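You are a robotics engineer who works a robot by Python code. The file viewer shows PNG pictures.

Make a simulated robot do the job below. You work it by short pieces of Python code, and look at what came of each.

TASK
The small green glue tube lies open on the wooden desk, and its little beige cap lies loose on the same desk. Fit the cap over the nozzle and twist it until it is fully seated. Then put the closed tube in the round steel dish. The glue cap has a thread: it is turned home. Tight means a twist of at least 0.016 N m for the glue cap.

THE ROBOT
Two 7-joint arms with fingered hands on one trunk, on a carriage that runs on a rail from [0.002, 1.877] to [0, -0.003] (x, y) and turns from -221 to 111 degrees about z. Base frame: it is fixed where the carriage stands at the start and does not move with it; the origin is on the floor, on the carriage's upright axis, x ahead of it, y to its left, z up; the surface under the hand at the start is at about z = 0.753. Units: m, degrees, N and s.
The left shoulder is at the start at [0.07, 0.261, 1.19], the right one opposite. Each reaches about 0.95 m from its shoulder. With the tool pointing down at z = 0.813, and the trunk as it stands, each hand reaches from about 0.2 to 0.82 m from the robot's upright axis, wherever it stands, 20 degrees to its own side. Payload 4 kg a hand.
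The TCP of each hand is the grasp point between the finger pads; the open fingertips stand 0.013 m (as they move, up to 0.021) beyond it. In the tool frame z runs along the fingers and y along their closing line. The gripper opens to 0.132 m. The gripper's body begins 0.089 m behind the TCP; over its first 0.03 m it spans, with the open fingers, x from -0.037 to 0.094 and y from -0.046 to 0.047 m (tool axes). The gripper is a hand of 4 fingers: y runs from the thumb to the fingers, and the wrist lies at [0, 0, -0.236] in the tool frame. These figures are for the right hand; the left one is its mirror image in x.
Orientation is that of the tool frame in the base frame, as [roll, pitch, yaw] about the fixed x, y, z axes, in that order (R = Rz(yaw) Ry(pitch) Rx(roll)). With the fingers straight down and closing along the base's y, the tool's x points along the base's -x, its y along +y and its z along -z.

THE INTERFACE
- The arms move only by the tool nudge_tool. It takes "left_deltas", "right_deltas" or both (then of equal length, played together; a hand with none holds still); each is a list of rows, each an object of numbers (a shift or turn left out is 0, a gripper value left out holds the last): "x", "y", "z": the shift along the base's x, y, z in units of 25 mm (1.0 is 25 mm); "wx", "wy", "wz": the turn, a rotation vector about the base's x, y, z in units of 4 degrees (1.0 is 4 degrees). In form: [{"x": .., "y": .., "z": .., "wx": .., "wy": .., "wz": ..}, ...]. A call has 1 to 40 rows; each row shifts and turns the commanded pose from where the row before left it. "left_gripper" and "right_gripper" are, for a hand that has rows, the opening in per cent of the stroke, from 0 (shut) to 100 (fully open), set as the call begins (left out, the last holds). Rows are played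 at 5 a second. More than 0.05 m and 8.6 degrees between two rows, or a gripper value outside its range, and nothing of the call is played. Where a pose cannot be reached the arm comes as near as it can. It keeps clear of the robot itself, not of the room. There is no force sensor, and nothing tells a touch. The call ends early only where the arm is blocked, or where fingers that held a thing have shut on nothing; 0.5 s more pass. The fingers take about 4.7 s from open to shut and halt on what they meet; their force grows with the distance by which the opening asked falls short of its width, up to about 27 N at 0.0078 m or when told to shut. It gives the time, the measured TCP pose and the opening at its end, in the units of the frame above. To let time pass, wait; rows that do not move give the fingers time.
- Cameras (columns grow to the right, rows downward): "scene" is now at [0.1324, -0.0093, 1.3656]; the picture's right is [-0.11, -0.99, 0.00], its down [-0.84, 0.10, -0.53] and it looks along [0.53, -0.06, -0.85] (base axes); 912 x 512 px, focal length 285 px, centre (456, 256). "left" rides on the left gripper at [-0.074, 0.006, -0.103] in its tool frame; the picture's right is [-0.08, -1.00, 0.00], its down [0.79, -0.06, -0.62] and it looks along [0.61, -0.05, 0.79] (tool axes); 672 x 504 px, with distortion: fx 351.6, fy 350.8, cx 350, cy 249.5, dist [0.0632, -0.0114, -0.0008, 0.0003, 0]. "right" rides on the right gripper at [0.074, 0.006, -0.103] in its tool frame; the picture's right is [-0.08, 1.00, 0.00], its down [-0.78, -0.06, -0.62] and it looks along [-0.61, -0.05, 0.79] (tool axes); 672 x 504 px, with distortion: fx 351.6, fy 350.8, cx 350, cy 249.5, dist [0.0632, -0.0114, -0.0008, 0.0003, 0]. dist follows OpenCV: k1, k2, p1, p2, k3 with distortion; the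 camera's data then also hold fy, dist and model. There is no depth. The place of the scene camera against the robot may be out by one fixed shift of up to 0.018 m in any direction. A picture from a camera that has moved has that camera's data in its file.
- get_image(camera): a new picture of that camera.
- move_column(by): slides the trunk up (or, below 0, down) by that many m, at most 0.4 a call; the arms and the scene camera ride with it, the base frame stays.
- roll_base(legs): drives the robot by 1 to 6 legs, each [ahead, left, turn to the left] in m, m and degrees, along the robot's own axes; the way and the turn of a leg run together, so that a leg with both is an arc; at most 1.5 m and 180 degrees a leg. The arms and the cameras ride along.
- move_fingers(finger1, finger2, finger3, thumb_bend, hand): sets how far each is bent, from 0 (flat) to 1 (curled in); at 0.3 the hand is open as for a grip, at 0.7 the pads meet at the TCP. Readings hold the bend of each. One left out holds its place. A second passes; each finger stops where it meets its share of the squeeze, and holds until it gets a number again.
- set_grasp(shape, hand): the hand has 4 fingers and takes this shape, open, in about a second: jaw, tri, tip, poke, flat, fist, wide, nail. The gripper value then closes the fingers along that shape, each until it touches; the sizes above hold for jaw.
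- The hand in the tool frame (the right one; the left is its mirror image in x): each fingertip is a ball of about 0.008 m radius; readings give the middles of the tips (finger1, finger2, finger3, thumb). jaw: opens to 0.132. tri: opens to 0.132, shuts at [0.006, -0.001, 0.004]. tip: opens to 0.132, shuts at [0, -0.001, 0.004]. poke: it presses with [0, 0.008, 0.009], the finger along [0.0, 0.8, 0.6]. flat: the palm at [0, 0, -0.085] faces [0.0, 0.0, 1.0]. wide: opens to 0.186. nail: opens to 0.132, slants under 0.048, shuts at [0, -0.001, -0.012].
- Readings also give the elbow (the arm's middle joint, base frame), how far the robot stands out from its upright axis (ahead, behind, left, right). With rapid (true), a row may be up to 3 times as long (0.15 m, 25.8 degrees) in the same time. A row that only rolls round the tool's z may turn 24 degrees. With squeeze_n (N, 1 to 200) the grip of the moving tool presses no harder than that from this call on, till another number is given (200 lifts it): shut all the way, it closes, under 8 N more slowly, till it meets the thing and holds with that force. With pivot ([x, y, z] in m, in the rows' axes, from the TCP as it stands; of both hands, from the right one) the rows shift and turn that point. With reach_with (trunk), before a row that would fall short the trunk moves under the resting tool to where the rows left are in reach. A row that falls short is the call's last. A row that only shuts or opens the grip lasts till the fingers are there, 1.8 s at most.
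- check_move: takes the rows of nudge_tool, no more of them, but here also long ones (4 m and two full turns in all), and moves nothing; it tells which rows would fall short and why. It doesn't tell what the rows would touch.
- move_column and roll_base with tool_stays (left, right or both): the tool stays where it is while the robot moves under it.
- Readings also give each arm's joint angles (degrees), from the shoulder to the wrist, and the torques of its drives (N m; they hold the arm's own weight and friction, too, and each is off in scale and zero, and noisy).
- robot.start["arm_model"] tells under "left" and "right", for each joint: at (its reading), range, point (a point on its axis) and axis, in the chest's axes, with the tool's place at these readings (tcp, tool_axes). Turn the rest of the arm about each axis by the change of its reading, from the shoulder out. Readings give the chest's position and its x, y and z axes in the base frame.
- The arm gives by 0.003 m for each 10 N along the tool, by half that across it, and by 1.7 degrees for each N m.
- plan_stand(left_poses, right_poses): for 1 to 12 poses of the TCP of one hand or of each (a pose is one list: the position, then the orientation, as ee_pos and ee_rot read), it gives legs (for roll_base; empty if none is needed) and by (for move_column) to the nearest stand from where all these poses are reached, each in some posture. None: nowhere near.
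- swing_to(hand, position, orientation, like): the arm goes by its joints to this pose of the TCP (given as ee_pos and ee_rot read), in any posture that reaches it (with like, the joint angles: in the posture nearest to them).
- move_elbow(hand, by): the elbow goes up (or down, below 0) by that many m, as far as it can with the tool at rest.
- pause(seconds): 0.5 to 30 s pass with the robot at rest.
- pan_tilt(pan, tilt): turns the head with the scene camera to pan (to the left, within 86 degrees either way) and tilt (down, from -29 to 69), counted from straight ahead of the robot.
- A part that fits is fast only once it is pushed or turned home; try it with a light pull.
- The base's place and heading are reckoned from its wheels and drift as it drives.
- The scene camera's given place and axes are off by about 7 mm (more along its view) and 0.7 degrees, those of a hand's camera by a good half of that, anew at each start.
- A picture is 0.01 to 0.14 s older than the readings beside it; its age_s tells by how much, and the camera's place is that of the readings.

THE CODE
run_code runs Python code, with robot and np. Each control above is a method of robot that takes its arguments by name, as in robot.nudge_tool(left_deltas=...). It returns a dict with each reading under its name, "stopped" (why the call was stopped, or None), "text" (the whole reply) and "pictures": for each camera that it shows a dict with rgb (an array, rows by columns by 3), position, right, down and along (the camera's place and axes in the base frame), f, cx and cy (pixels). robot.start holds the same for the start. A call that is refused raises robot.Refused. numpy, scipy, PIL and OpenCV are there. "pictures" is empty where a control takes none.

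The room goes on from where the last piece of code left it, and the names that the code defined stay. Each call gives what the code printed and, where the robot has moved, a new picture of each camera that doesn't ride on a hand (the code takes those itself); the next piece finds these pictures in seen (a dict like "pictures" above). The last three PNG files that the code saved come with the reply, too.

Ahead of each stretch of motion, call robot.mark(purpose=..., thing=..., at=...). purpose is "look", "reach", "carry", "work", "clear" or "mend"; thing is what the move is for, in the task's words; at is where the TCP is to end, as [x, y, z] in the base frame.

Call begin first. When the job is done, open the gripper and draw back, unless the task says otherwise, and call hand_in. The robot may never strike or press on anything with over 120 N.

Request:
begin()

```text
The code runs in /workdir/runs/start0.
t: 0.0
left_ee_pos: [0.6531, 0.2228, 0.9951]
left_ee_rot: [-180.0, 0.0, -179.8]
left_opening: 0.1319
left_shape: jaw
left_bend: [0.3, 0.3, 0.3, 0.3]
left_fingertips: [[-0.0231, 0.0736, 0.0052], [-0.0003, 0.0744, 0.0054], [0.0229, 0.0735, 0.0051], [0.0005, -0.0763, 0.004]]
left_joint angles: [99.2, 32.4, -100.3, 66.9, -80.8, 88.2, -56.2]
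left_joint torques: [22.02, -2.43, 9.27, -1.12, 0.91, 0.15, -0.03]
left_elbow: [0.3988, 0.4317, 1.2374]
right_ee_pos: [0.5206, -0.3662, 0.9732]
right_ee_rot: [180.0, 0.0, 180.0]
right_opening: 0.1319
right_shape: jaw
right_bend: [0.3, 0.3, 0.3, 0.3]
right_fingertips: [[0.0225, 0.0739, 0.005], [-0.0006, 0.0739, 0.0055], [-0.0226, 0.0734, 0.0049], [-0.0002, -0.0758, 0.0043]]
right_joint angles: [65.6, 59.0, -53.0, 97.5, -100.6, 106.9, 122.9]
right_joint torques: [17.1, 6.32, 9.27, 1.27, 0.88, 0.04, 0.18]
right_elbow: [0.2696, -0.5677, 1.1202]
trunk travel left (down, up): [-0.667, 0.273]
robot x, y, heading: [-0.0016, -0.0002, -0.1]
stands out: [0.754, 0.218, 2.087, 0.648]
chest position: [-0.0001, 0.0003, 1.1896]
chest axes: [[1.0, 0.0, 0.0], [0.0, 1.0, 0.0], [0.0, 0.0, 1.0]]
head pan, tilt: [-6.5, 57.9]
at 0 s; pictures: scene
```

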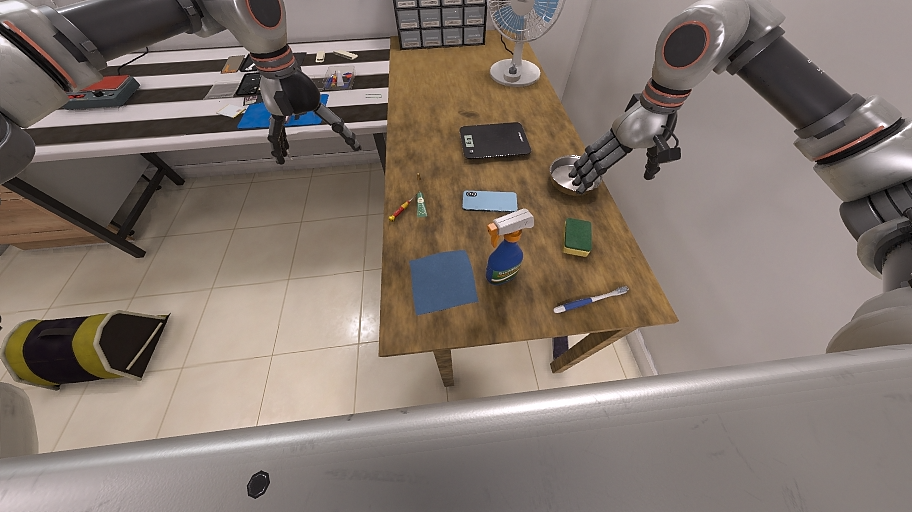

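```python
import numpy as np, cv2
from PIL import Image
print(robot.start.keys())
print(robot.start['arm_model'])
P={}
for c in ['scene','left','right']:
    r=robot.get_image(camera=c)
    P[c]=r['pictures'][c]
    print(c,{k:v for k,v in P[c].items() if k!='rgb'})
im=P['scene']['rgb']
Image.fromarray(im[150:250,370:470]).resize((1000,1000),Image.BICUBIC).save('a.png')
Image.fromarray(P['left']['rgb']).save('l.png')
Image.fromarray(P['right']['rgb']).save('r.png')
```

```text
dict_keys(['stopped', 'text', 't', 'left_ee_pos', 'left_ee_rot', 'left_opening', 'left_shape', 'left_bend', 'left_fingertips', 'left_joint angles', 'left_joint torques', 'left_elbow', 'right_ee_pos', 'right_ee_rot', 'right_opening', 'right_shape', 'right_bend', 'right_fingertips', 'right_joint angles', 'right_joint torques', 'right_elbow', 'trunk travel left (down, up)', 'robot x, y, heading', 'stands out', 'chest position', 'chest axes', 'head pan, tilt', 'pictures', 'arm_model'])
{'left': {'at': [99.2, 32.38, -100.29, 66.95, -80.78, 88.17, -56.2], 'range': [[-66.0, 170.0], [-23.0, 147.0], [-147.0, 147.0], [2.0, 144.0], [-164.0, 164.0], [-115.0, 115.0], [-172.0, 172.0]], 'point': [[0.07, 0.1879, 0.0], [0.07, 0.261, 0.0], [0.1632, 0.3209, 0.0151], [0.3978, 0.4345, 0.0475], [0.503, 0.4015, 0.0491], [0.6538, 0.2229, 0.042], [0.6538, 0.2229, -0.013]], 'axis': [[0.0, -1.0, 0.0], [-0.16, 0.0, 0.9871], [-0.8337, -0.5355, -0.1351], [0.063, 0.1509, -0.9865], [-0.8313, 0.5549, 0.0318], [0.5552, 0.8317, 0.0002], [-0.0003, 0.0, 1.0]], 'slides': [False, False, False, False, False, False, False], 'tcp': [0.6539, 0.2229, -0.1944], 'tool_axes': [[-1.0, -0.0012, -0.0003], [-0.0012, 1.0, 0.0], [0.0003, 0.0, -1.0]]}, 'right': {'at': [65.62, 59.03, -53.04, 97.51, -100.61, 106.9, 122.91], 'range': [[-66.0, 170.0], [-23.0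, 147.0], [-147.0, 147.0], [2.0, 144.0], [-164.0, 164.0], [-115.0, 115.0], [-172.0, 172.0]], 'point': [[0.07, -0.188, 0.0], [0.07, -0.2611, 0.0], [0.1224, -0.3569, -0.0237], [0.272, -0.5676, -0.0708], [0.3751, -0.5376, -0.0456], [0.5204, -0.3665, 0.0196], [0.5204, -0.3665, -0.0354]], 'axis': [[0.0, -1.0, 0.0], [-0.4127, 0.0, -0.9109], [0.4687, -0.8574, -0.2124], [-0.1398, -0.3094, 0.9406], [0.8035, 0.5197, 0.2904], [-0.5431, 0.8397, -0.0002], [-0.0001, -0.0003, -1.0]], 'slides': [False, False, False, False, False, False, False], 'tcp': [0.5204, -0.3666, -0.2168], 'tool_axes': [[-1.0, 0.0003, 0.0001], [0.0003, 1.0, -0.0003], [-0.0001, -0.0003, -1.0]]}}
scene {'position': array([ 0.1324, -0.0093,  1.3656]), 'right': array([-0.1129, -0.9936,  0.    ]), 'down': array([-0.8414,  0.0956, -0.532 ]), 'along': array([ 0.5286, -0.0601, -0.8468]), 'f': 284.7, 'cx': 456.0, 'cy': 256.0, 'age_s': 0.116}
left {'position': array([0.7275, 0.2279, 1.0974]), 'right': array([ 7.990e-02, -9.968e-01,  1.000e-04]), 'down': array([-0.7855, -0.0628,  0.6157]), 'along': array([-0.6137, -0.0492, -0.788 ]), 'f': 351.6, 'cx': 350.0, 'cy': 249.5, 'fy': 350.8, 'dist': array([ 0.0632, -0.0114, -0.0008,  0.0003,  0.    ]), 'model': 'radial', 'age_s': 0.111}
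right {'position': array([ 0.4464, -0.3605,  1.0756]), 'right': array([7.660e-02, 9.971e-01, 6.000e-04]), 'down': array([ 0.7852, -0.0607,  0.6162]), 'along': array([ 0.6144, -0.0467, -0.7876]), 'f': 351.6, 'cx': 350.0, 'cy': 249.5, 'fy': 350.8, 'dist': array([ 0.0632, -0.0114, -0.0008,  0.0003,  0.    ]), 'model': 'radial', 'age_s': 0.118}
at 0 s; pictures: a.png, l.png, r.png
```

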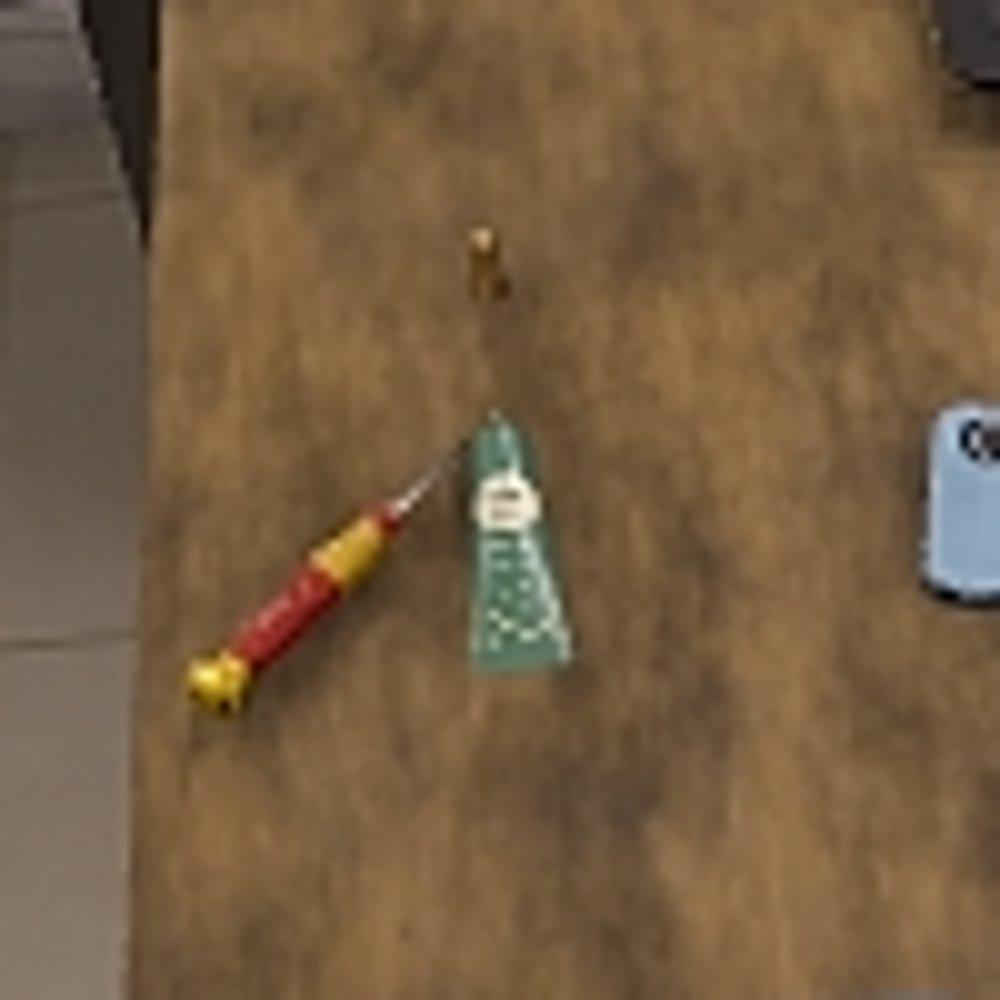

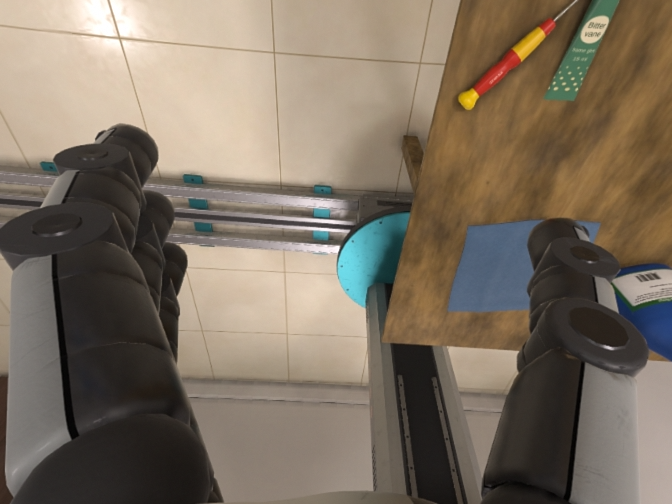

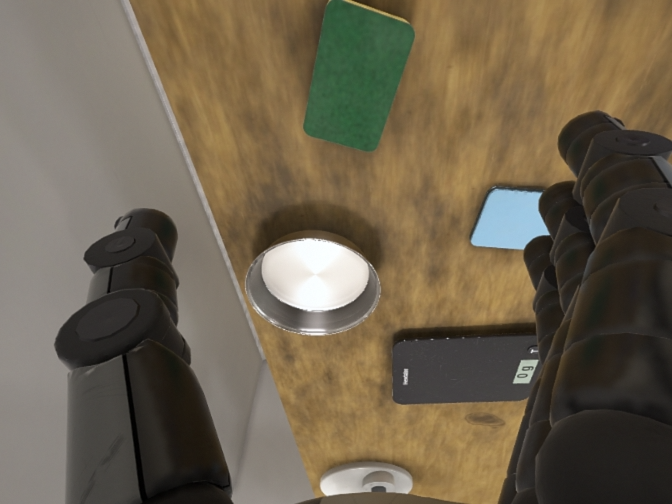

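```python
from scipy.spatial.transform import Rotation as Rot
def ray(p,u,v):
    if 'dist' in p:
        K=np.array([[p['f'],0,p['cx']],[0,p['fy'],p['cy']],[0,0,1]])
        x,y=cv2.undistortPoints(np.array([[[u,v]]],float),K,np.array(p['dist'])).ravel()
    else:
        x,y=(u-p['cx'])/p['f'],(v-p['cy'])/p['f']
    d=p['right']*x+p['down']*y+p['along']
    return np.array(p['position']),d/np.linalg.norm(d)
def onz(p,u,v,z):
    o,d=ray(p,u,v); return o+d*(z-o[2])/d[2]
def proj(p,X):
    X=np.atleast_2d(X)-p['position']
    c=np.stack([X@p['right'],X@p['down'],X@p['along']],1)
    if 'dist' in p:
        K=np.array([[p['f'],0,p['cx']],[0,p['fy'],p['cy']],[0,0,1]])
        return cv2.projectPoints(c,np.zeros(3),np.zeros(3),K,np.array(p['dist']))[0].reshape(-1,2)
    return np.stack([c[:,0]/c[:,2]*p['f']+p['cx'],c[:,1]/c[:,2]*p['f']+p['cy']],1)
def tri(obs):
    A=np.zeros((3,3));b=np.zeros(3);rs=[]
    for p,u,v in obs:
        o,d=ray(p,u,v);M=np.eye(3)-np.outer(d,d);A+=M;b+=M@o;rs.append((o,M))
    X=np.linalg.solve(A,b)
    return X,[float(np.linalg.norm(M@(X-o))) for o,M in rs]
def crop(p,u0,v0,u1,v1,name,s=None,grid=True):
    im=p['rgb'] if isinstance(p,dict) else p
    u0=max(0,int(u0));v0=max(0,int(v0));u1=min(int(u1),im.shape[1]);v1=min(int(v1),im.shape[0])
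    if s is None: s=max(1,int(1000/max(u1-u0,v1-v0)))
    c=cv2.resize(im[v0:v1,u0:u1],None,fx=s,fy=s,interpolation=cv2.INTER_CUBIC).copy()
    if grid:
        st=10 if (u1-u0)<=150 else (20 if (u1-u0)<=300 else 50)
        for u in range((u0//st+1)*st,u1,st):
            x=int((u-u0+.5)*s);cv2.line(c,(x,0),(x,10),(0,255,255),1);cv2.putText(c,str(u),(x-14,24),0,.45,(0,255,255),1)
        for v in range((v0//st+1)*st,v1,st):
            y=int((v-v0+.5)*s);cv2.line(c,(0,y),(10,y),(0,255,255),1);cv2.putText(c,str(v),(12,y+5),0,.45,(0,255,255),1)
    Image.fromarray(c).save(name)
np.set_printoptions(precision=4,suppress=True)
S=P['scene'];L=P['left'];R_=P['right']
for n,(u,v) in dict(captop=(417.8,173.3),capbot=(418.3,179),tubefront=(419.3,191.5),tail1=(416.7,216.7),tail2=(426.7,215.8),sd_end=(391.3,218),sd_tip=(416.3,193.5),dish=(573,175),bottle=(505,270)).items():
    print(n,onz(S,u,v,0.753))
print(tri([(S,391.3,218),(L,468,99)]))
print(tri([(S,416.7,216.7),(L,545,98)]))
print(tri([(S,426.7,215.8),(L,574,101)]))
print(tri([(S,379.5,356),(L,383,342)]))
print(onz(R_,314,275,0.755))
crop(L,440,0,640,130,'l.png')
crop(S,395,160,445,225,'a.png')
crop(S,440,110,700,340,'b.png')
```

```text
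captop [0.8299 0.0309 0.753 ]
capbot [0.8044 0.0305 0.753 ]
tubefront [0.7513 0.0298 0.753 ]
tail1 [0.6555 0.0413 0.753 ]
tail2 [0.6556 0.0135 0.753 ]
sd_end [0.6587 0.1115 0.753 ]
sd_tip [0.7442 0.0389 0.753 ]
dish [ 0.768  -0.4459  0.753 ]
bottle [ 0.4607 -0.1682  0.753 ]
(array([0.6472, 0.1125, 0.7639]), [0.0037293417225636063, 0.003729341722563581])
(array([0.6501, 0.043 , 0.757 ]), [0.0025748521351166365, 0.002574852135116641])
(array([0.6494, 0.0158, 0.7572]), [0.0032046734705810484, 0.003204673470581117])
(array([0.2866, 0.1371, 0.7558]), [0.004626643221174302, 0.004626643221174203])
[ 0.7328 -0.4266  0.755 ]
at 0 s; pictures: l.png, a.png, b.png
```

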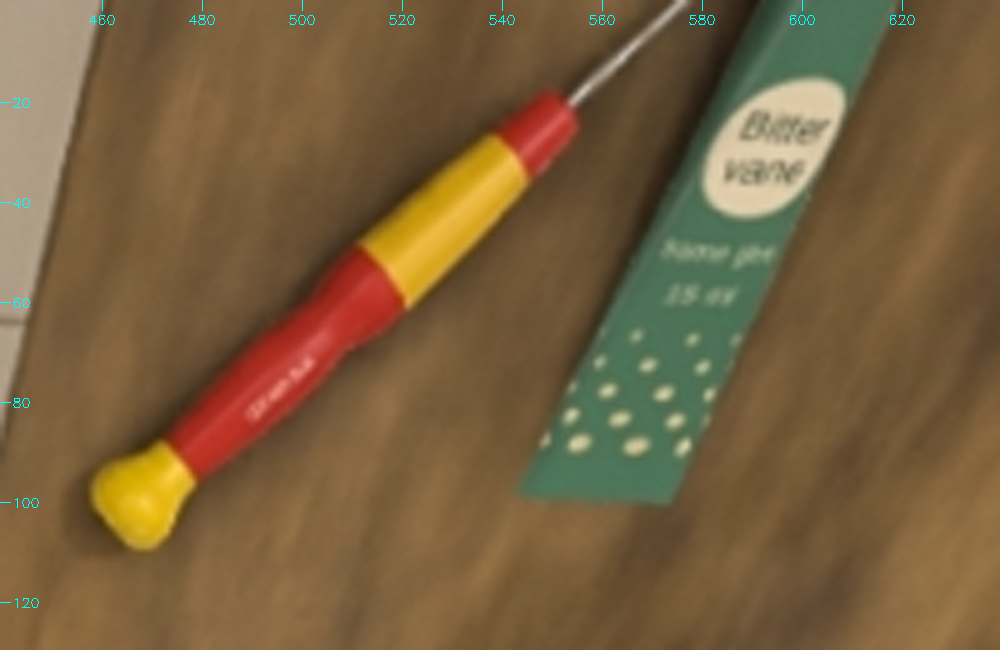

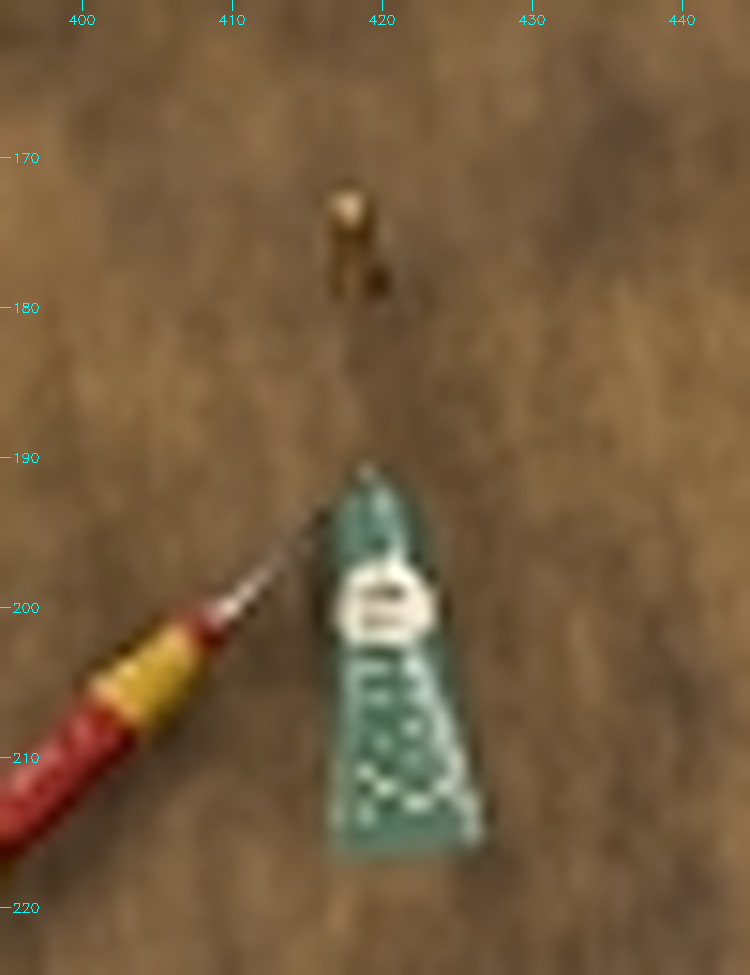

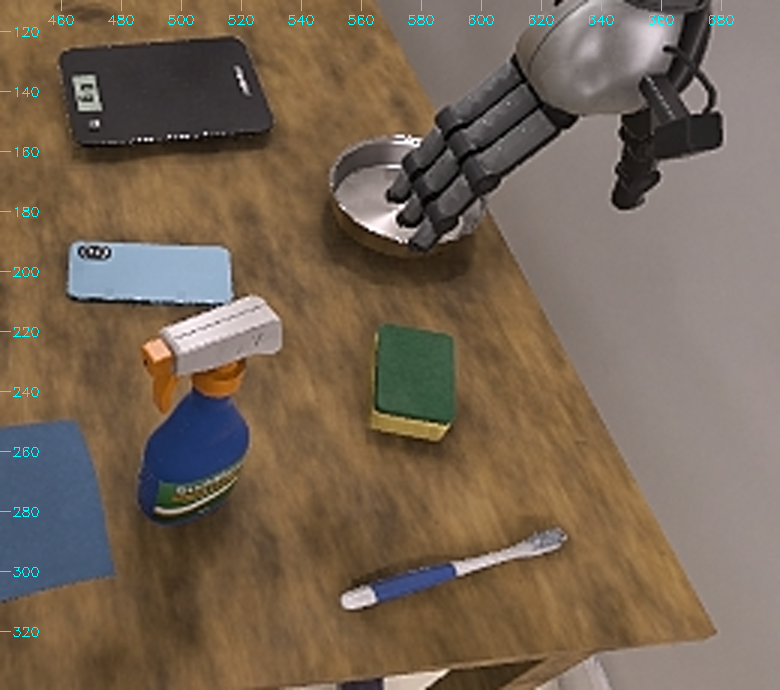

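```python
print('wall',onz(S,650,372,0),onz(S,630,335,0),onz(R_,180,150,0),onz(R_,255,350,0))
print('desk',onz(S,379.5,356,.753),onz(S,678,322,.753),onz(S,390,40,.753),onz(S,550,85,.753))
for z in [.9,.93,.95,.97,1.0]: print('bottle top',z,onz(S,512,218,z),onz(S,531,217,z),onz(S,489,227,z))
print('bottle base',onz(S,497,283,.753),onz(S,486,272,.76),onz(S,519,270,.76))
crop(R_,230,210,400,350,'r.png')
crop(S,470,195,550,295,'a.png')
print(robot.plan_stand(left_poses=[[0.803,0.031,0.77,180,0,180],[0.803,0.031,0.87,180,0,180]])['text'])
print(robot.plan_stand(right_poses=[[0.70,0.03,0.767,180,0,0],[0.74,-0.43,0.78,180,0,0]])['text'])
AM=robot.start['arm_model']
def fk(hand,q):
    m=AM[hand];T=np.eye(4);pts=[]
    for i in range(7):
        p=np.array(m['point'][i]);a=np.array(m['axis'][i]);a=a/np.linalg.norm(a)
        pts.append(T[:3,:3]@p+T[:3,3])
        Rm=Rot.from_rotvec(a*np.radians(q[i]-m['at'][i])).as_matrix()
        Ti=np.eye(4);Ti[:3,:3]=Rm;Ti[:3,3]=p-Rm@p;T=T@Ti
    tcp=T[:3,:3]@np.array(m['tcp'])+T[:3,3]
    return tcp,T[:3,:3]@np.array(m['tool_axes']).T,np.array(pts)
for q4 in [2,10,20,30,40,50,60]:
    q=list(AM['left']['at']);q[3]=q4;t,Rm,pts=fk('left',q);print(q4,np.linalg.norm(pts[5]-pts[1]))
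```

```text
wall [ 0.2722 -0.9058  0.    ] [ 0.4429 -0.8893  0.    ] [ 0.8494 -0.9248  0.    ] [ 1.8806 -0.9417  0.    ]
desk [0.2885 0.1332 0.753 ] [ 0.2874 -0.5225  0.753 ] [1.7817 0.1258 0.753 ] [ 1.2904 -0.527   0.753 ]
bottle top 0.9 [ 0.5037 -0.1703  0.9   ] [ 0.5019 -0.2108  0.9   ] [ 0.4856 -0.118   0.9   ]
bottle top 0.93 [ 0.4798 -0.1599  0.93  ] [ 0.4781 -0.1978  0.93  ] [ 0.4628 -0.111   0.93  ]
bottle top 0.95 [ 0.4638 -0.153   0.95  ] [ 0.4622 -0.1892  0.95  ] [ 0.4476 -0.1063  0.95  ]
bottle top 0.97 [ 0.4479 -0.1461  0.97  ] [ 0.4463 -0.1805  0.97  ] [ 0.4325 -0.1016  0.97  ]
bottle top 1.0 [ 0.424  -0.1357  1.    ] [ 0.4225 -0.1675  1.    ] [ 0.4097 -0.0946  1.    ]
bottle base [ 0.4277 -0.1418  0.753 ] [ 0.4567 -0.1194  0.76  ] [ 0.4531 -0.2003  0.76  ]
legs: [[0.0, 0.0, -60.0]]
by: 0.0
legs: [[0.0, 0.0, 30.0]]
by: -0.1
2 0.7057891344119128
10 0.702863826661044
20 0.6944134407999589
30 0.6806993095799844
40 0.6618271179072395
50 0.6379424838879626
60 0.609230053745488
at 0 s; pictures: scene, r.png, a.png
```

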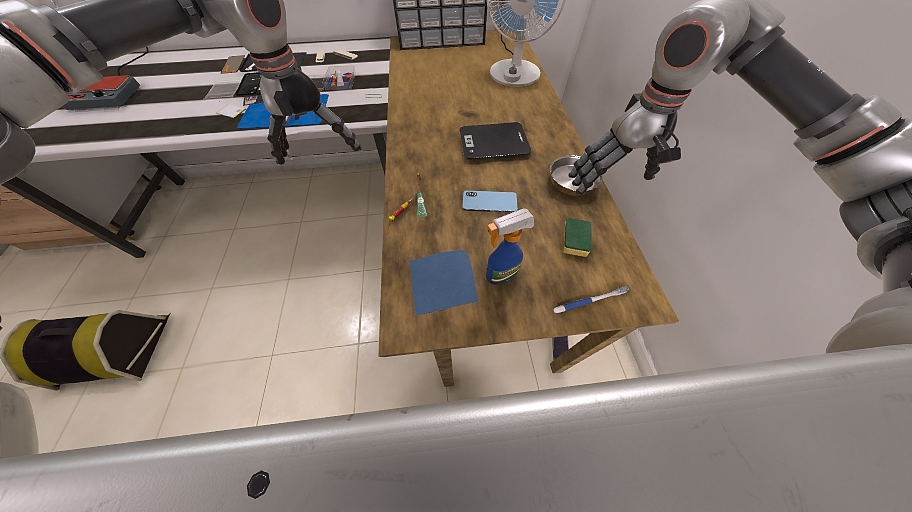

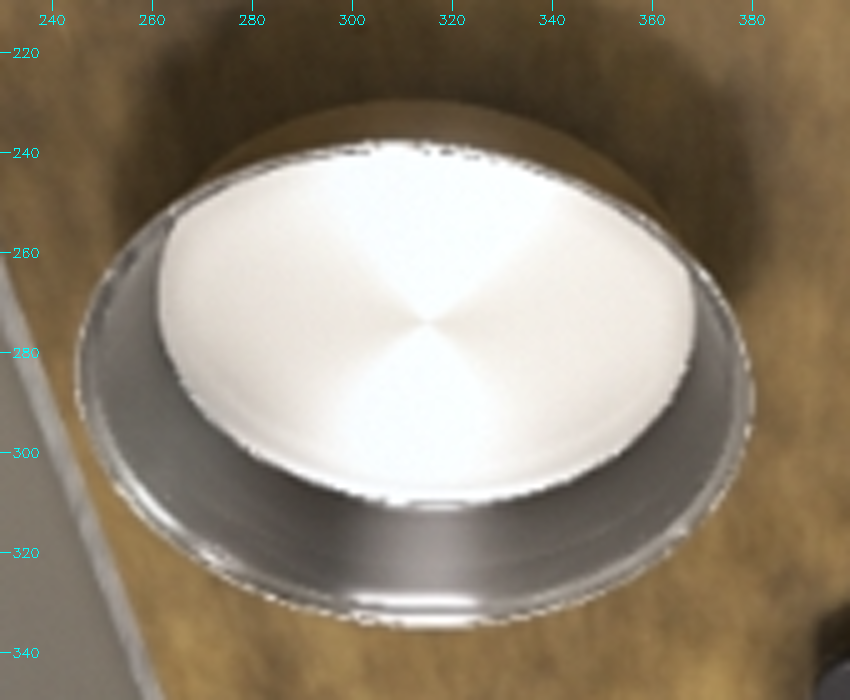

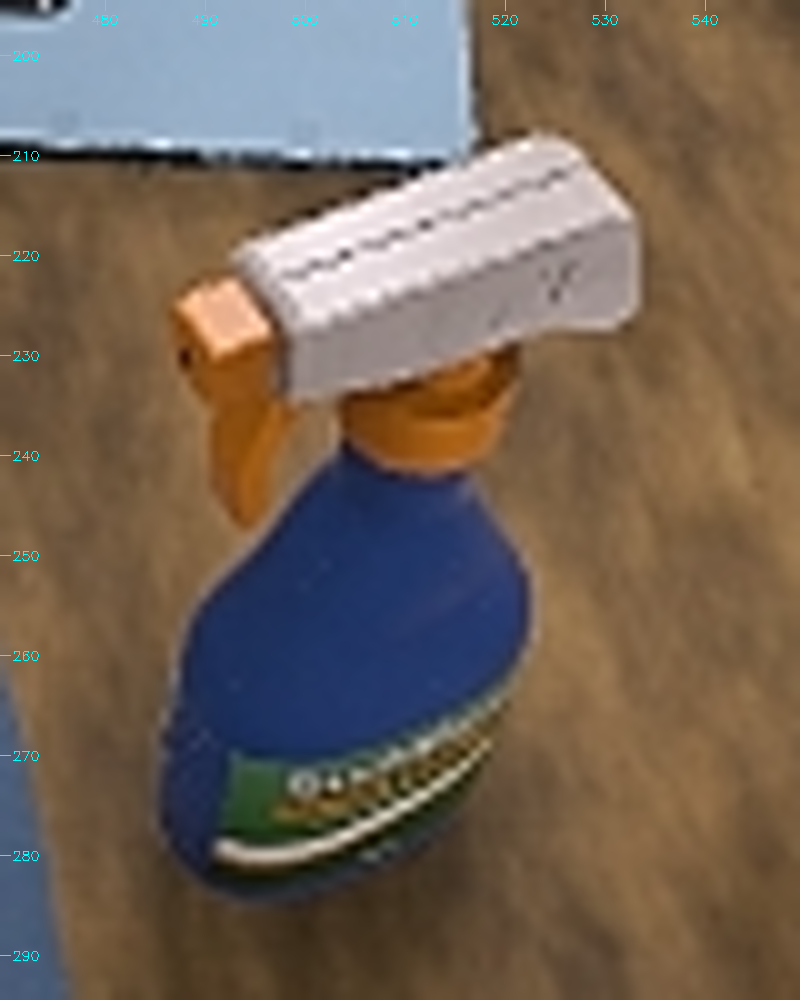

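```python
print('back wall',onz(L,300,383,0))
ST=dict(robot.start)
def upd(r):
    global ST
    for k,v in r.items():
        if k!='pictures': ST[k]=v
    return r
def pose(h,r=None):
    r=r or ST
    return np.array(r[h+'_ee_pos'],float),Rot.from_euler('xyz',r[h+'_ee_rot'],degrees=True)
def show(h):
    print(h,'t',ST['t'],'stopped',ST.get('stopped'),ST[h+'_ee_pos'],ST[h+'_ee_rot'],'open',ST[h+'_opening'],'\n q',ST[h+'_joint angles'],'tau',ST[h+'_joint torques'],'elbow',ST[h+'_elbow'],'\n tips',ST[h+'_fingertips'],ST[h+'_bend'])
LOG={}
def snap(name,cams=('left','right','scene')):
    out={}
    for c in cams:
        r=robot.get_image(camera=c);upd(r);out[c]=r['pictures'][c]
    out['st']=dict(ST);LOG[name]=out
    return out
def prof(n):
    t=np.linspace(0,1,n+1)
    return t if n<3 else (1-np.cos(np.pi*t))/2
def mkrows(ps,Rs):
    rows=[]
    for i in range(1,len(ps)):
        d=(ps[i]-ps[i-1])/0.025;w=np.degrees((Rs[i]*Rs[i-1].inv()).as_rotvec())/4
        rows.append(dict(x=float(d[0]),y=float(d[1]),z=float(d[2]),wx=float(w[0]),wy=float(w[1]),wz=float(w[2])))
    return rows
def path(h,p1,R1=None,n=10,via=None,rv=None):
    p0,R0=pose(h);p1=np.array(p1,float)
    if rv is None: rv=np.zeros(3) if R1 is None else (R1*R0.inv()).as_rotvec()
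    s=prof(n)
    if via is None: ps=[p0+(p1-p0)*a for a in s]
    else: ps=[(1-a)**2*p0+2*a*(1-a)*np.array(via)+a*a*p1 for a in s]
    return mkrows(ps,[Rot.from_rotvec(np.array(rv)*a)*R0 for a in s])
def down(yaw): return Rot.from_euler('xyz',[180,0,yaw],degrees=True)
LOG['start']=dict(P,st=dict(ST))
robot.mark(purpose='reach',thing='beige cap',at=[0.803,0.031,0.772])
r=upd(robot.roll_base(legs=[[0,0,-30]]));print(r['text'])
A=snap('turned')
Image.fromarray(A['left']['rgb']).save('l.png')
```

```text
back wall [-1.0915  0.3614  0.    ]
t: 1.7
left_ee_pos: [0.6789, -0.1335, 0.9955]
left_ee_rot: [179.8, 0.0, 150.0]
left_opening: 0.1319
left_shape: jaw
left_bend: [0.3, 0.3, 0.3, 0.3]
left_fingertips: [[-0.0231, 0.0736, 0.0052], [-0.0003, 0.0744, 0.0054], [0.0229, 0.0735, 0.0051], [0.0005, -0.0763, 0.004]]
left_joint angles: [99.2, 32.3, -100.3, 66.9, -80.8, 88.3, -56.2]
left_joint torques: [22.7, -1.17, 9.12, -0.23, 0.79, 0.02, 0.04]
left_elbow: [0.5615, 0.1762, 1.2355]
right_ee_pos: [0.2677, -0.5777, 0.9722]
right_ee_rot: [180.0, 0.0, 150.1]
right_opening: 0.1319
right_shape: jaw
right_bend: [0.3, 0.3, 0.3, 0.3]
right_fingertips: [[0.0225, 0.0739, 0.005], [-0.0006, 0.0739, 0.0055], [-0.0226, 0.0734, 0.0049], [-0.0002, -0.0758, 0.0043]]
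right_joint angles: [65.6, 59.1, -53.0, 97.6, -100.6, 106.8, 122.9]
right_joint torques: [17.22, 4.95, 9.16, 0.85, 0.91, -0.04, 0.12]
right_elbow: [-0.0473, -0.626, 1.1217]
trunk travel left (down, up): [-0.667, 0.273]
robot x, y, heading: [0.0007, 0.0027, -29.9]
stands out: [0.754, 1.147, 1.87, 0.65]
chest position: [0.0, -0.0014, 1.1903]
chest axes: [[0.8662, -0.4998, 0.0001], [0.4998, 0.8662, 0.0011], [-0.0006, -0.0009, 1.0]]
head pan, tilt: [-6.5, 57.9]
at 2 s; pictures: scene, l.png
```

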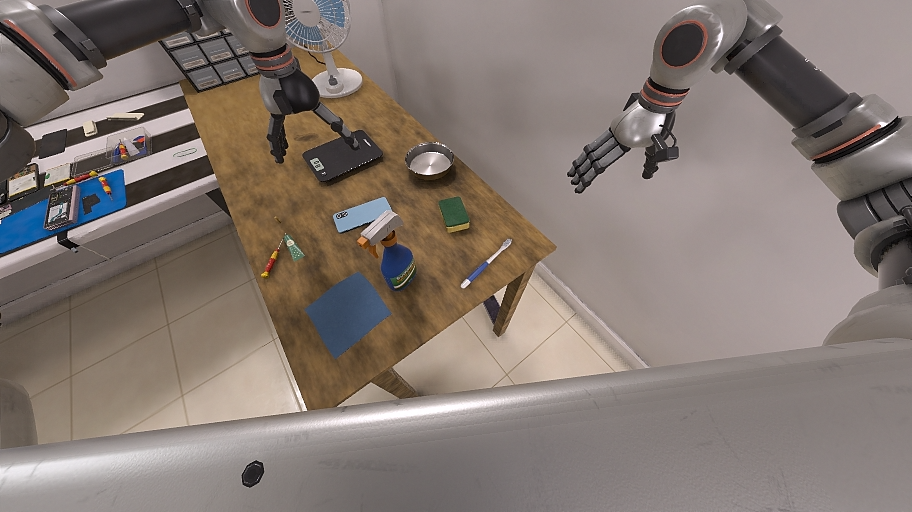

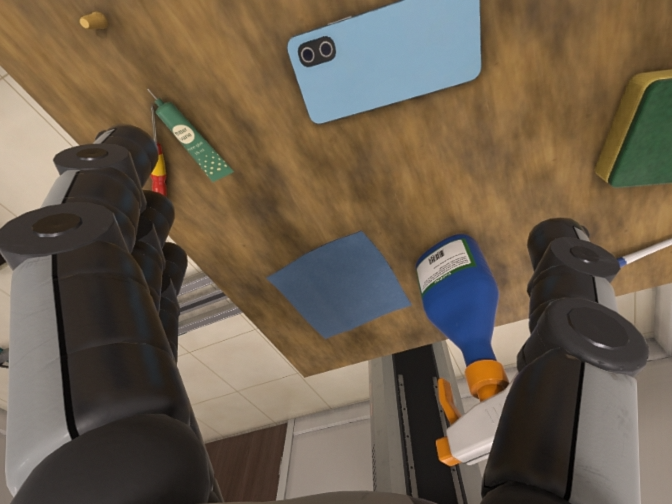

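```python
L1=A['left']
crop(L1,65,0,125,45,'a.png')
crop(L1,135,80,245,190,'b.png')
```

```text
at 2 s; pictures: a.png, b.png
```

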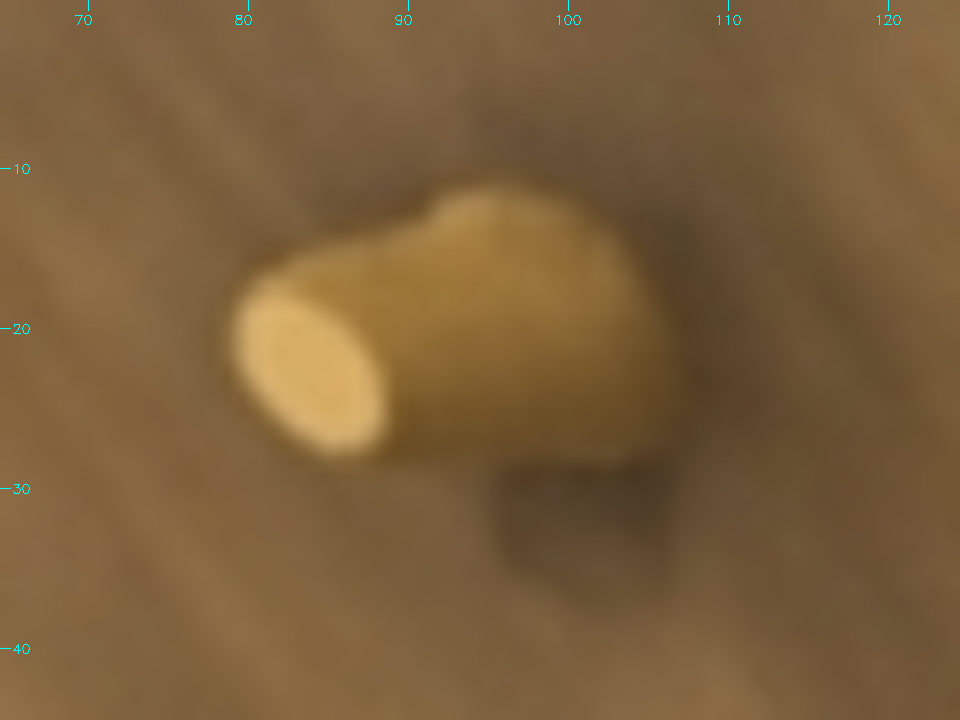

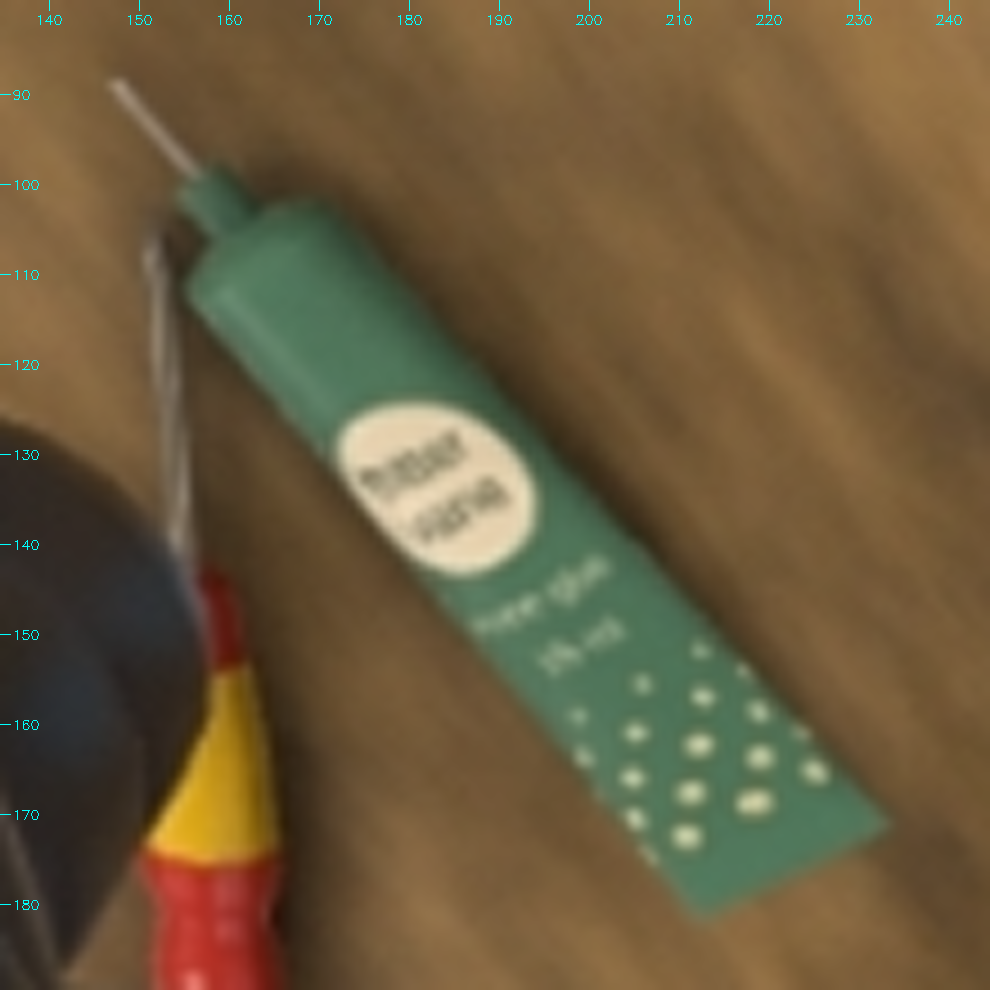

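```python
L0=LOG['start']['left']
print('tail',tri([(L0,543,98.3),(L1,212.5,182)]),tri([(L0,574,100.5),(L1,233.6,171.2)]))
print('corner',tri([(L0,383,342),(L1,304,376)]))
print('label',tri([(L0,594.5,29),(L1,183,133.7)]))
cb=onz(L1,99,20,.754);print('capbase',cb)
for z in [.77,.773,.776,.779]: print(z,onz(L1,83.8,22.6,z))
print('needle tip',onz(L1,147.3,88.5,.763),'neck top',onz(L1,157,100,.763),'shoulder',onz(L1,164,108,.762))
rows=path('left',[0.80,0.031,0.84],down(150),n=10,via=[0.78,0.0,0.96])
print(robot.check_move(left_deltas=rows+[dict(z=-3)])['text'])
```

```text
tail (array([0.6469, 0.0442, 0.7515]), [0.000633326130438253, 0.0006333261304381345]) (array([0.6472, 0.0159, 0.7517]), [0.00011818070303287109, 0.00011818070303307502])
corner (array([0.2821, 0.1408, 0.7532]), [0.0006621883706543664, 0.0006621883706542767])
label (array([0.7013, 0.0311, 0.7597]), [0.0004248272107061861, 0.00042482721070629536])
capbase [0.7975 0.0302 0.754 ]
0.77 [0.7984 0.0328 0.77  ]
0.773 [0.7979 0.0309 0.773 ]
0.776 [0.7974 0.0291 0.776 ]
0.779 [0.7969 0.0272 0.779 ]
needle tip [0.7445 0.0292 0.763 ] neck top [0.7339 0.0287 0.763 ] shoulder [0.7262 0.0287 0.762 ]
every row is in reach
left fingertips at the last pose, as now bent (base frame): [[0.856, 0.084, 0.76], [0.836, 0.095, 0.76], [0.816, 0.107, 0.76], [0.761, -0.035, 0.761]]
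at 2 s; pictures: scene
```

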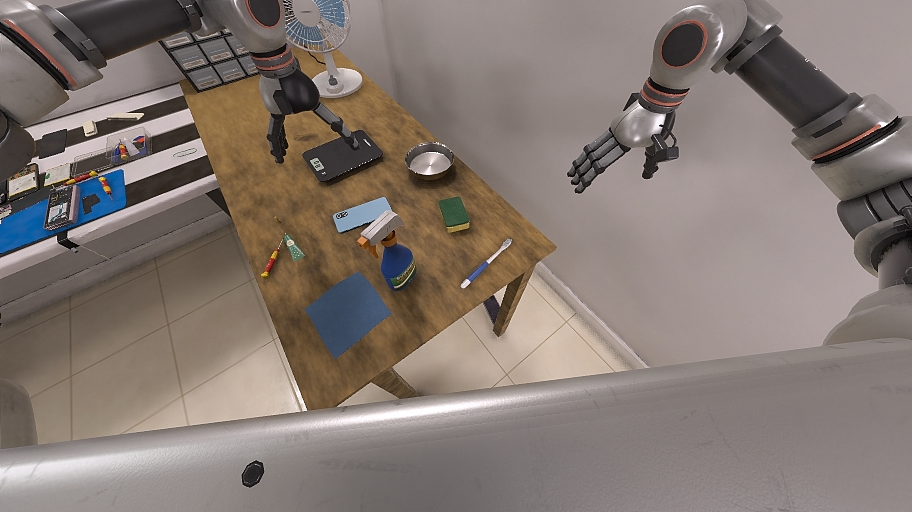

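```python
robot.mark(purpose='reach',thing='beige cap',at=[0.798,0.030,0.771])
r=upd(robot.nudge_tool(left_deltas=path('left',[0.798,0.030,0.825],down(150),n=14,via=[0.79,0.02,0.95]),left_gripper=30))
show('left')
B=snap('abovecap');L2=B['left']
Image.fromarray(L2['rgb']).save('l.png')
uv=proj(L2,[0.7975,0.030,0.763])[0];print(uv)
crop(L2,uv[0]-50,uv[1]-50,uv[0]+50,uv[1]+50,'a.png')
```

```text
left t 4.9 stopped None [0.7959, 0.0291, 0.8251] [180.0, -0.1, 150.0] open 0.0388 
 q [82.5, 42.7, -100.5, 49.1, -83.8, 74.6, -83.9] tau [21.42, 0.52, 7.84, -0.18, 0.74, 0.06, 0.11] elbow [0.559, 0.2443, 1.1468] 
 tips [[-0.0234, 0.0286, 0.0049], [0.0004, 0.0279, 0.0049], [0.023, 0.0282, 0.0042], [0.0003, -0.0302, 0.0043]] [0.58, 0.58, 0.58, 0.58]
[350.5032 161.5846]
at 5 s; pictures: scene, l.png, a.png
```

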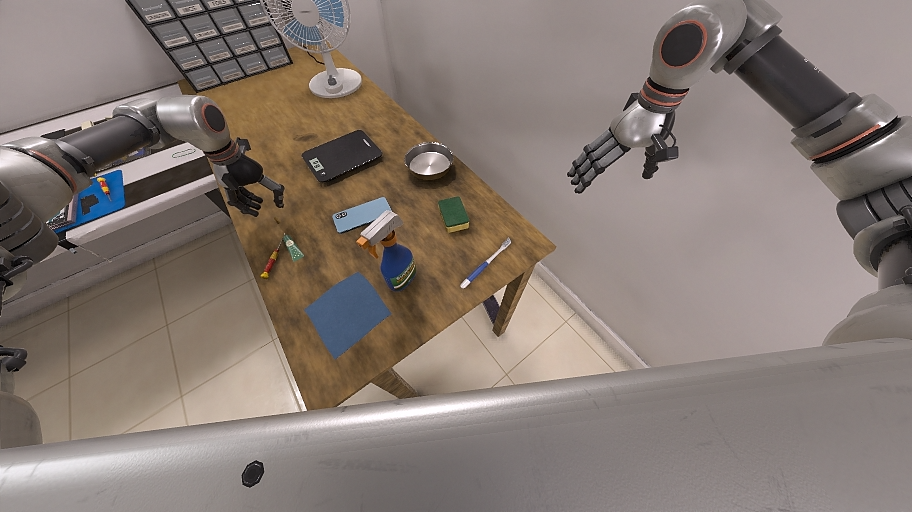

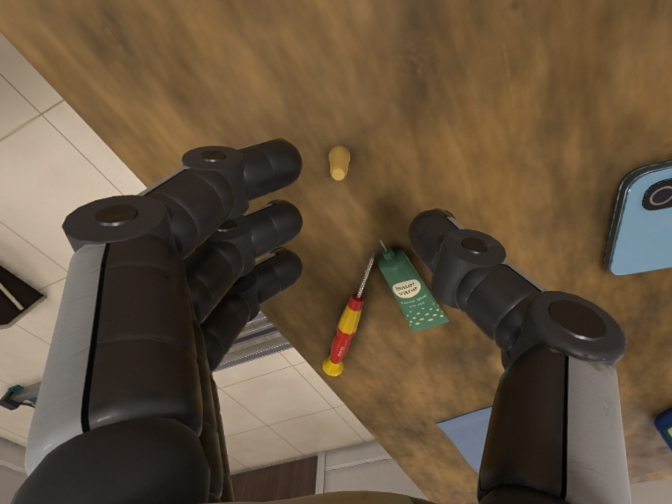

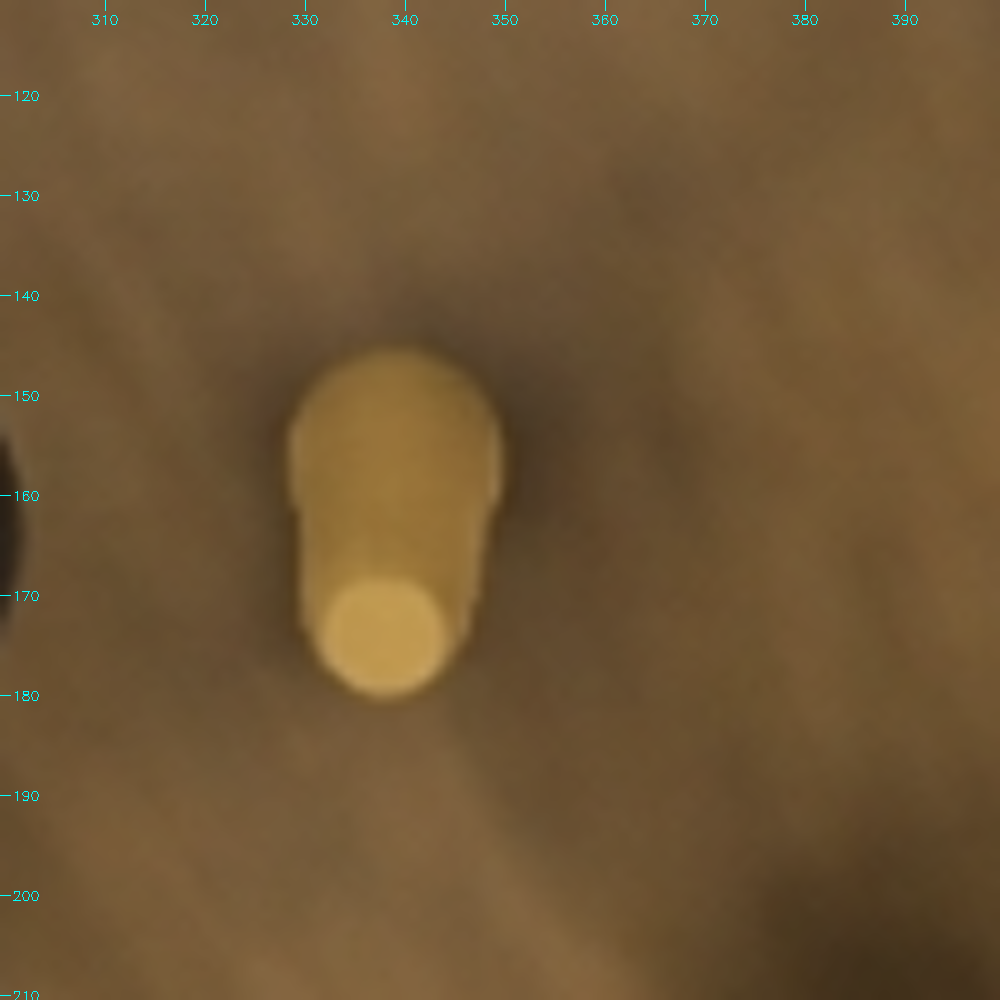

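```python
def tipsW(h,st):
    p,Rm=pose(h,st);return p+Rm.apply(np.array(st[h+'_fingertips']))
def sphere_outline(p,C,r,n=60):
    d=C-p['position'];D=np.linalg.norm(d);d=d/D
    a=np.cross(d,[0.3,0.5,0.8]);a/=np.linalg.norm(a);b=np.cross(d,a)
    t=np.linspace(0,2*np.pi,n);rr=r*np.sqrt(1-r*r/D/D)
    return proj(p,C-d*r*r/D+rr*(np.outer(np.cos(t),a)+np.outer(np.sin(t),b)))
def overlay(p,box,name,curves=(),pts=(),gain=1.0,s=None):
    u0,v0,u1,v1=[int(x) for x in box];u0=max(u0,0);v0=max(v0,0)
    im=p['rgb']
    if s is None: s=max(1,int(1100/max(u1-u0,v1-v0)))
    c=cv2.resize(im[v0:v1,u0:u1],None,fx=s,fy=s,interpolation=cv2.INTER_CUBIC)
    c=(255*(np.clip(c,0,255)/255.)**(1/gain)).astype(np.uint8).copy()
    st=10 if (u1-u0)<=150 else (20 if (u1-u0)<=300 else 50)
    for u in range((u0//st+1)*st,u1,st):
        x=int((u-u0+.5)*s);cv2.line(c,(x,0),(x,10),(0,255,255),1);cv2.putText(c,str(u),(x-14,24),0,.45,(0,255,255),1)
    for v in range((v0//st+1)*st,v1,st):
        y=int((v-v0+.5)*s);cv2.line(c,(0,y),(10,y),(0,255,255),1);cv2.putText(c,str(v),(12,y+5),0,.45,(0,255,255),1)
    for cu in curves:
        q=((np.array(cu)-[u0,v0]+.5)*s).astype(np.int32);cv2.polylines(c,[q],False,(255,0,255),1)
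    for q in pts:
        q=((np.array(q)-[u0,v0]+.5)*s).astype(int);cv2.drawMarker(c,(int(q[0]),int(q[1])),(255,0,0),cv2.MARKER_CROSS,10,1)
    Image.fromarray(c).save(name)
overlay(L2,(230,120,480,310),'a.png',[sphere_outline(L2,C,.008) for C in tipsW('left',B['st'])],gain=1.6)
crop(L2,355,230,455,340,'b.png')
print(tri([(L1,83.8,22.6),(L2,337.9,174)]),tri([(L1,99,20),(L2,339.1,155.3)]))
```

```text
(array([0.7978, 0.0356, 0.7685]), [0.0018973741890554758, 0.0018973741890551989]) (array([0.7978, 0.0358, 0.7469]), [0.001532491815124556, 0.0015324918151244761])
at 5 s; pictures: a.png, b.png
```

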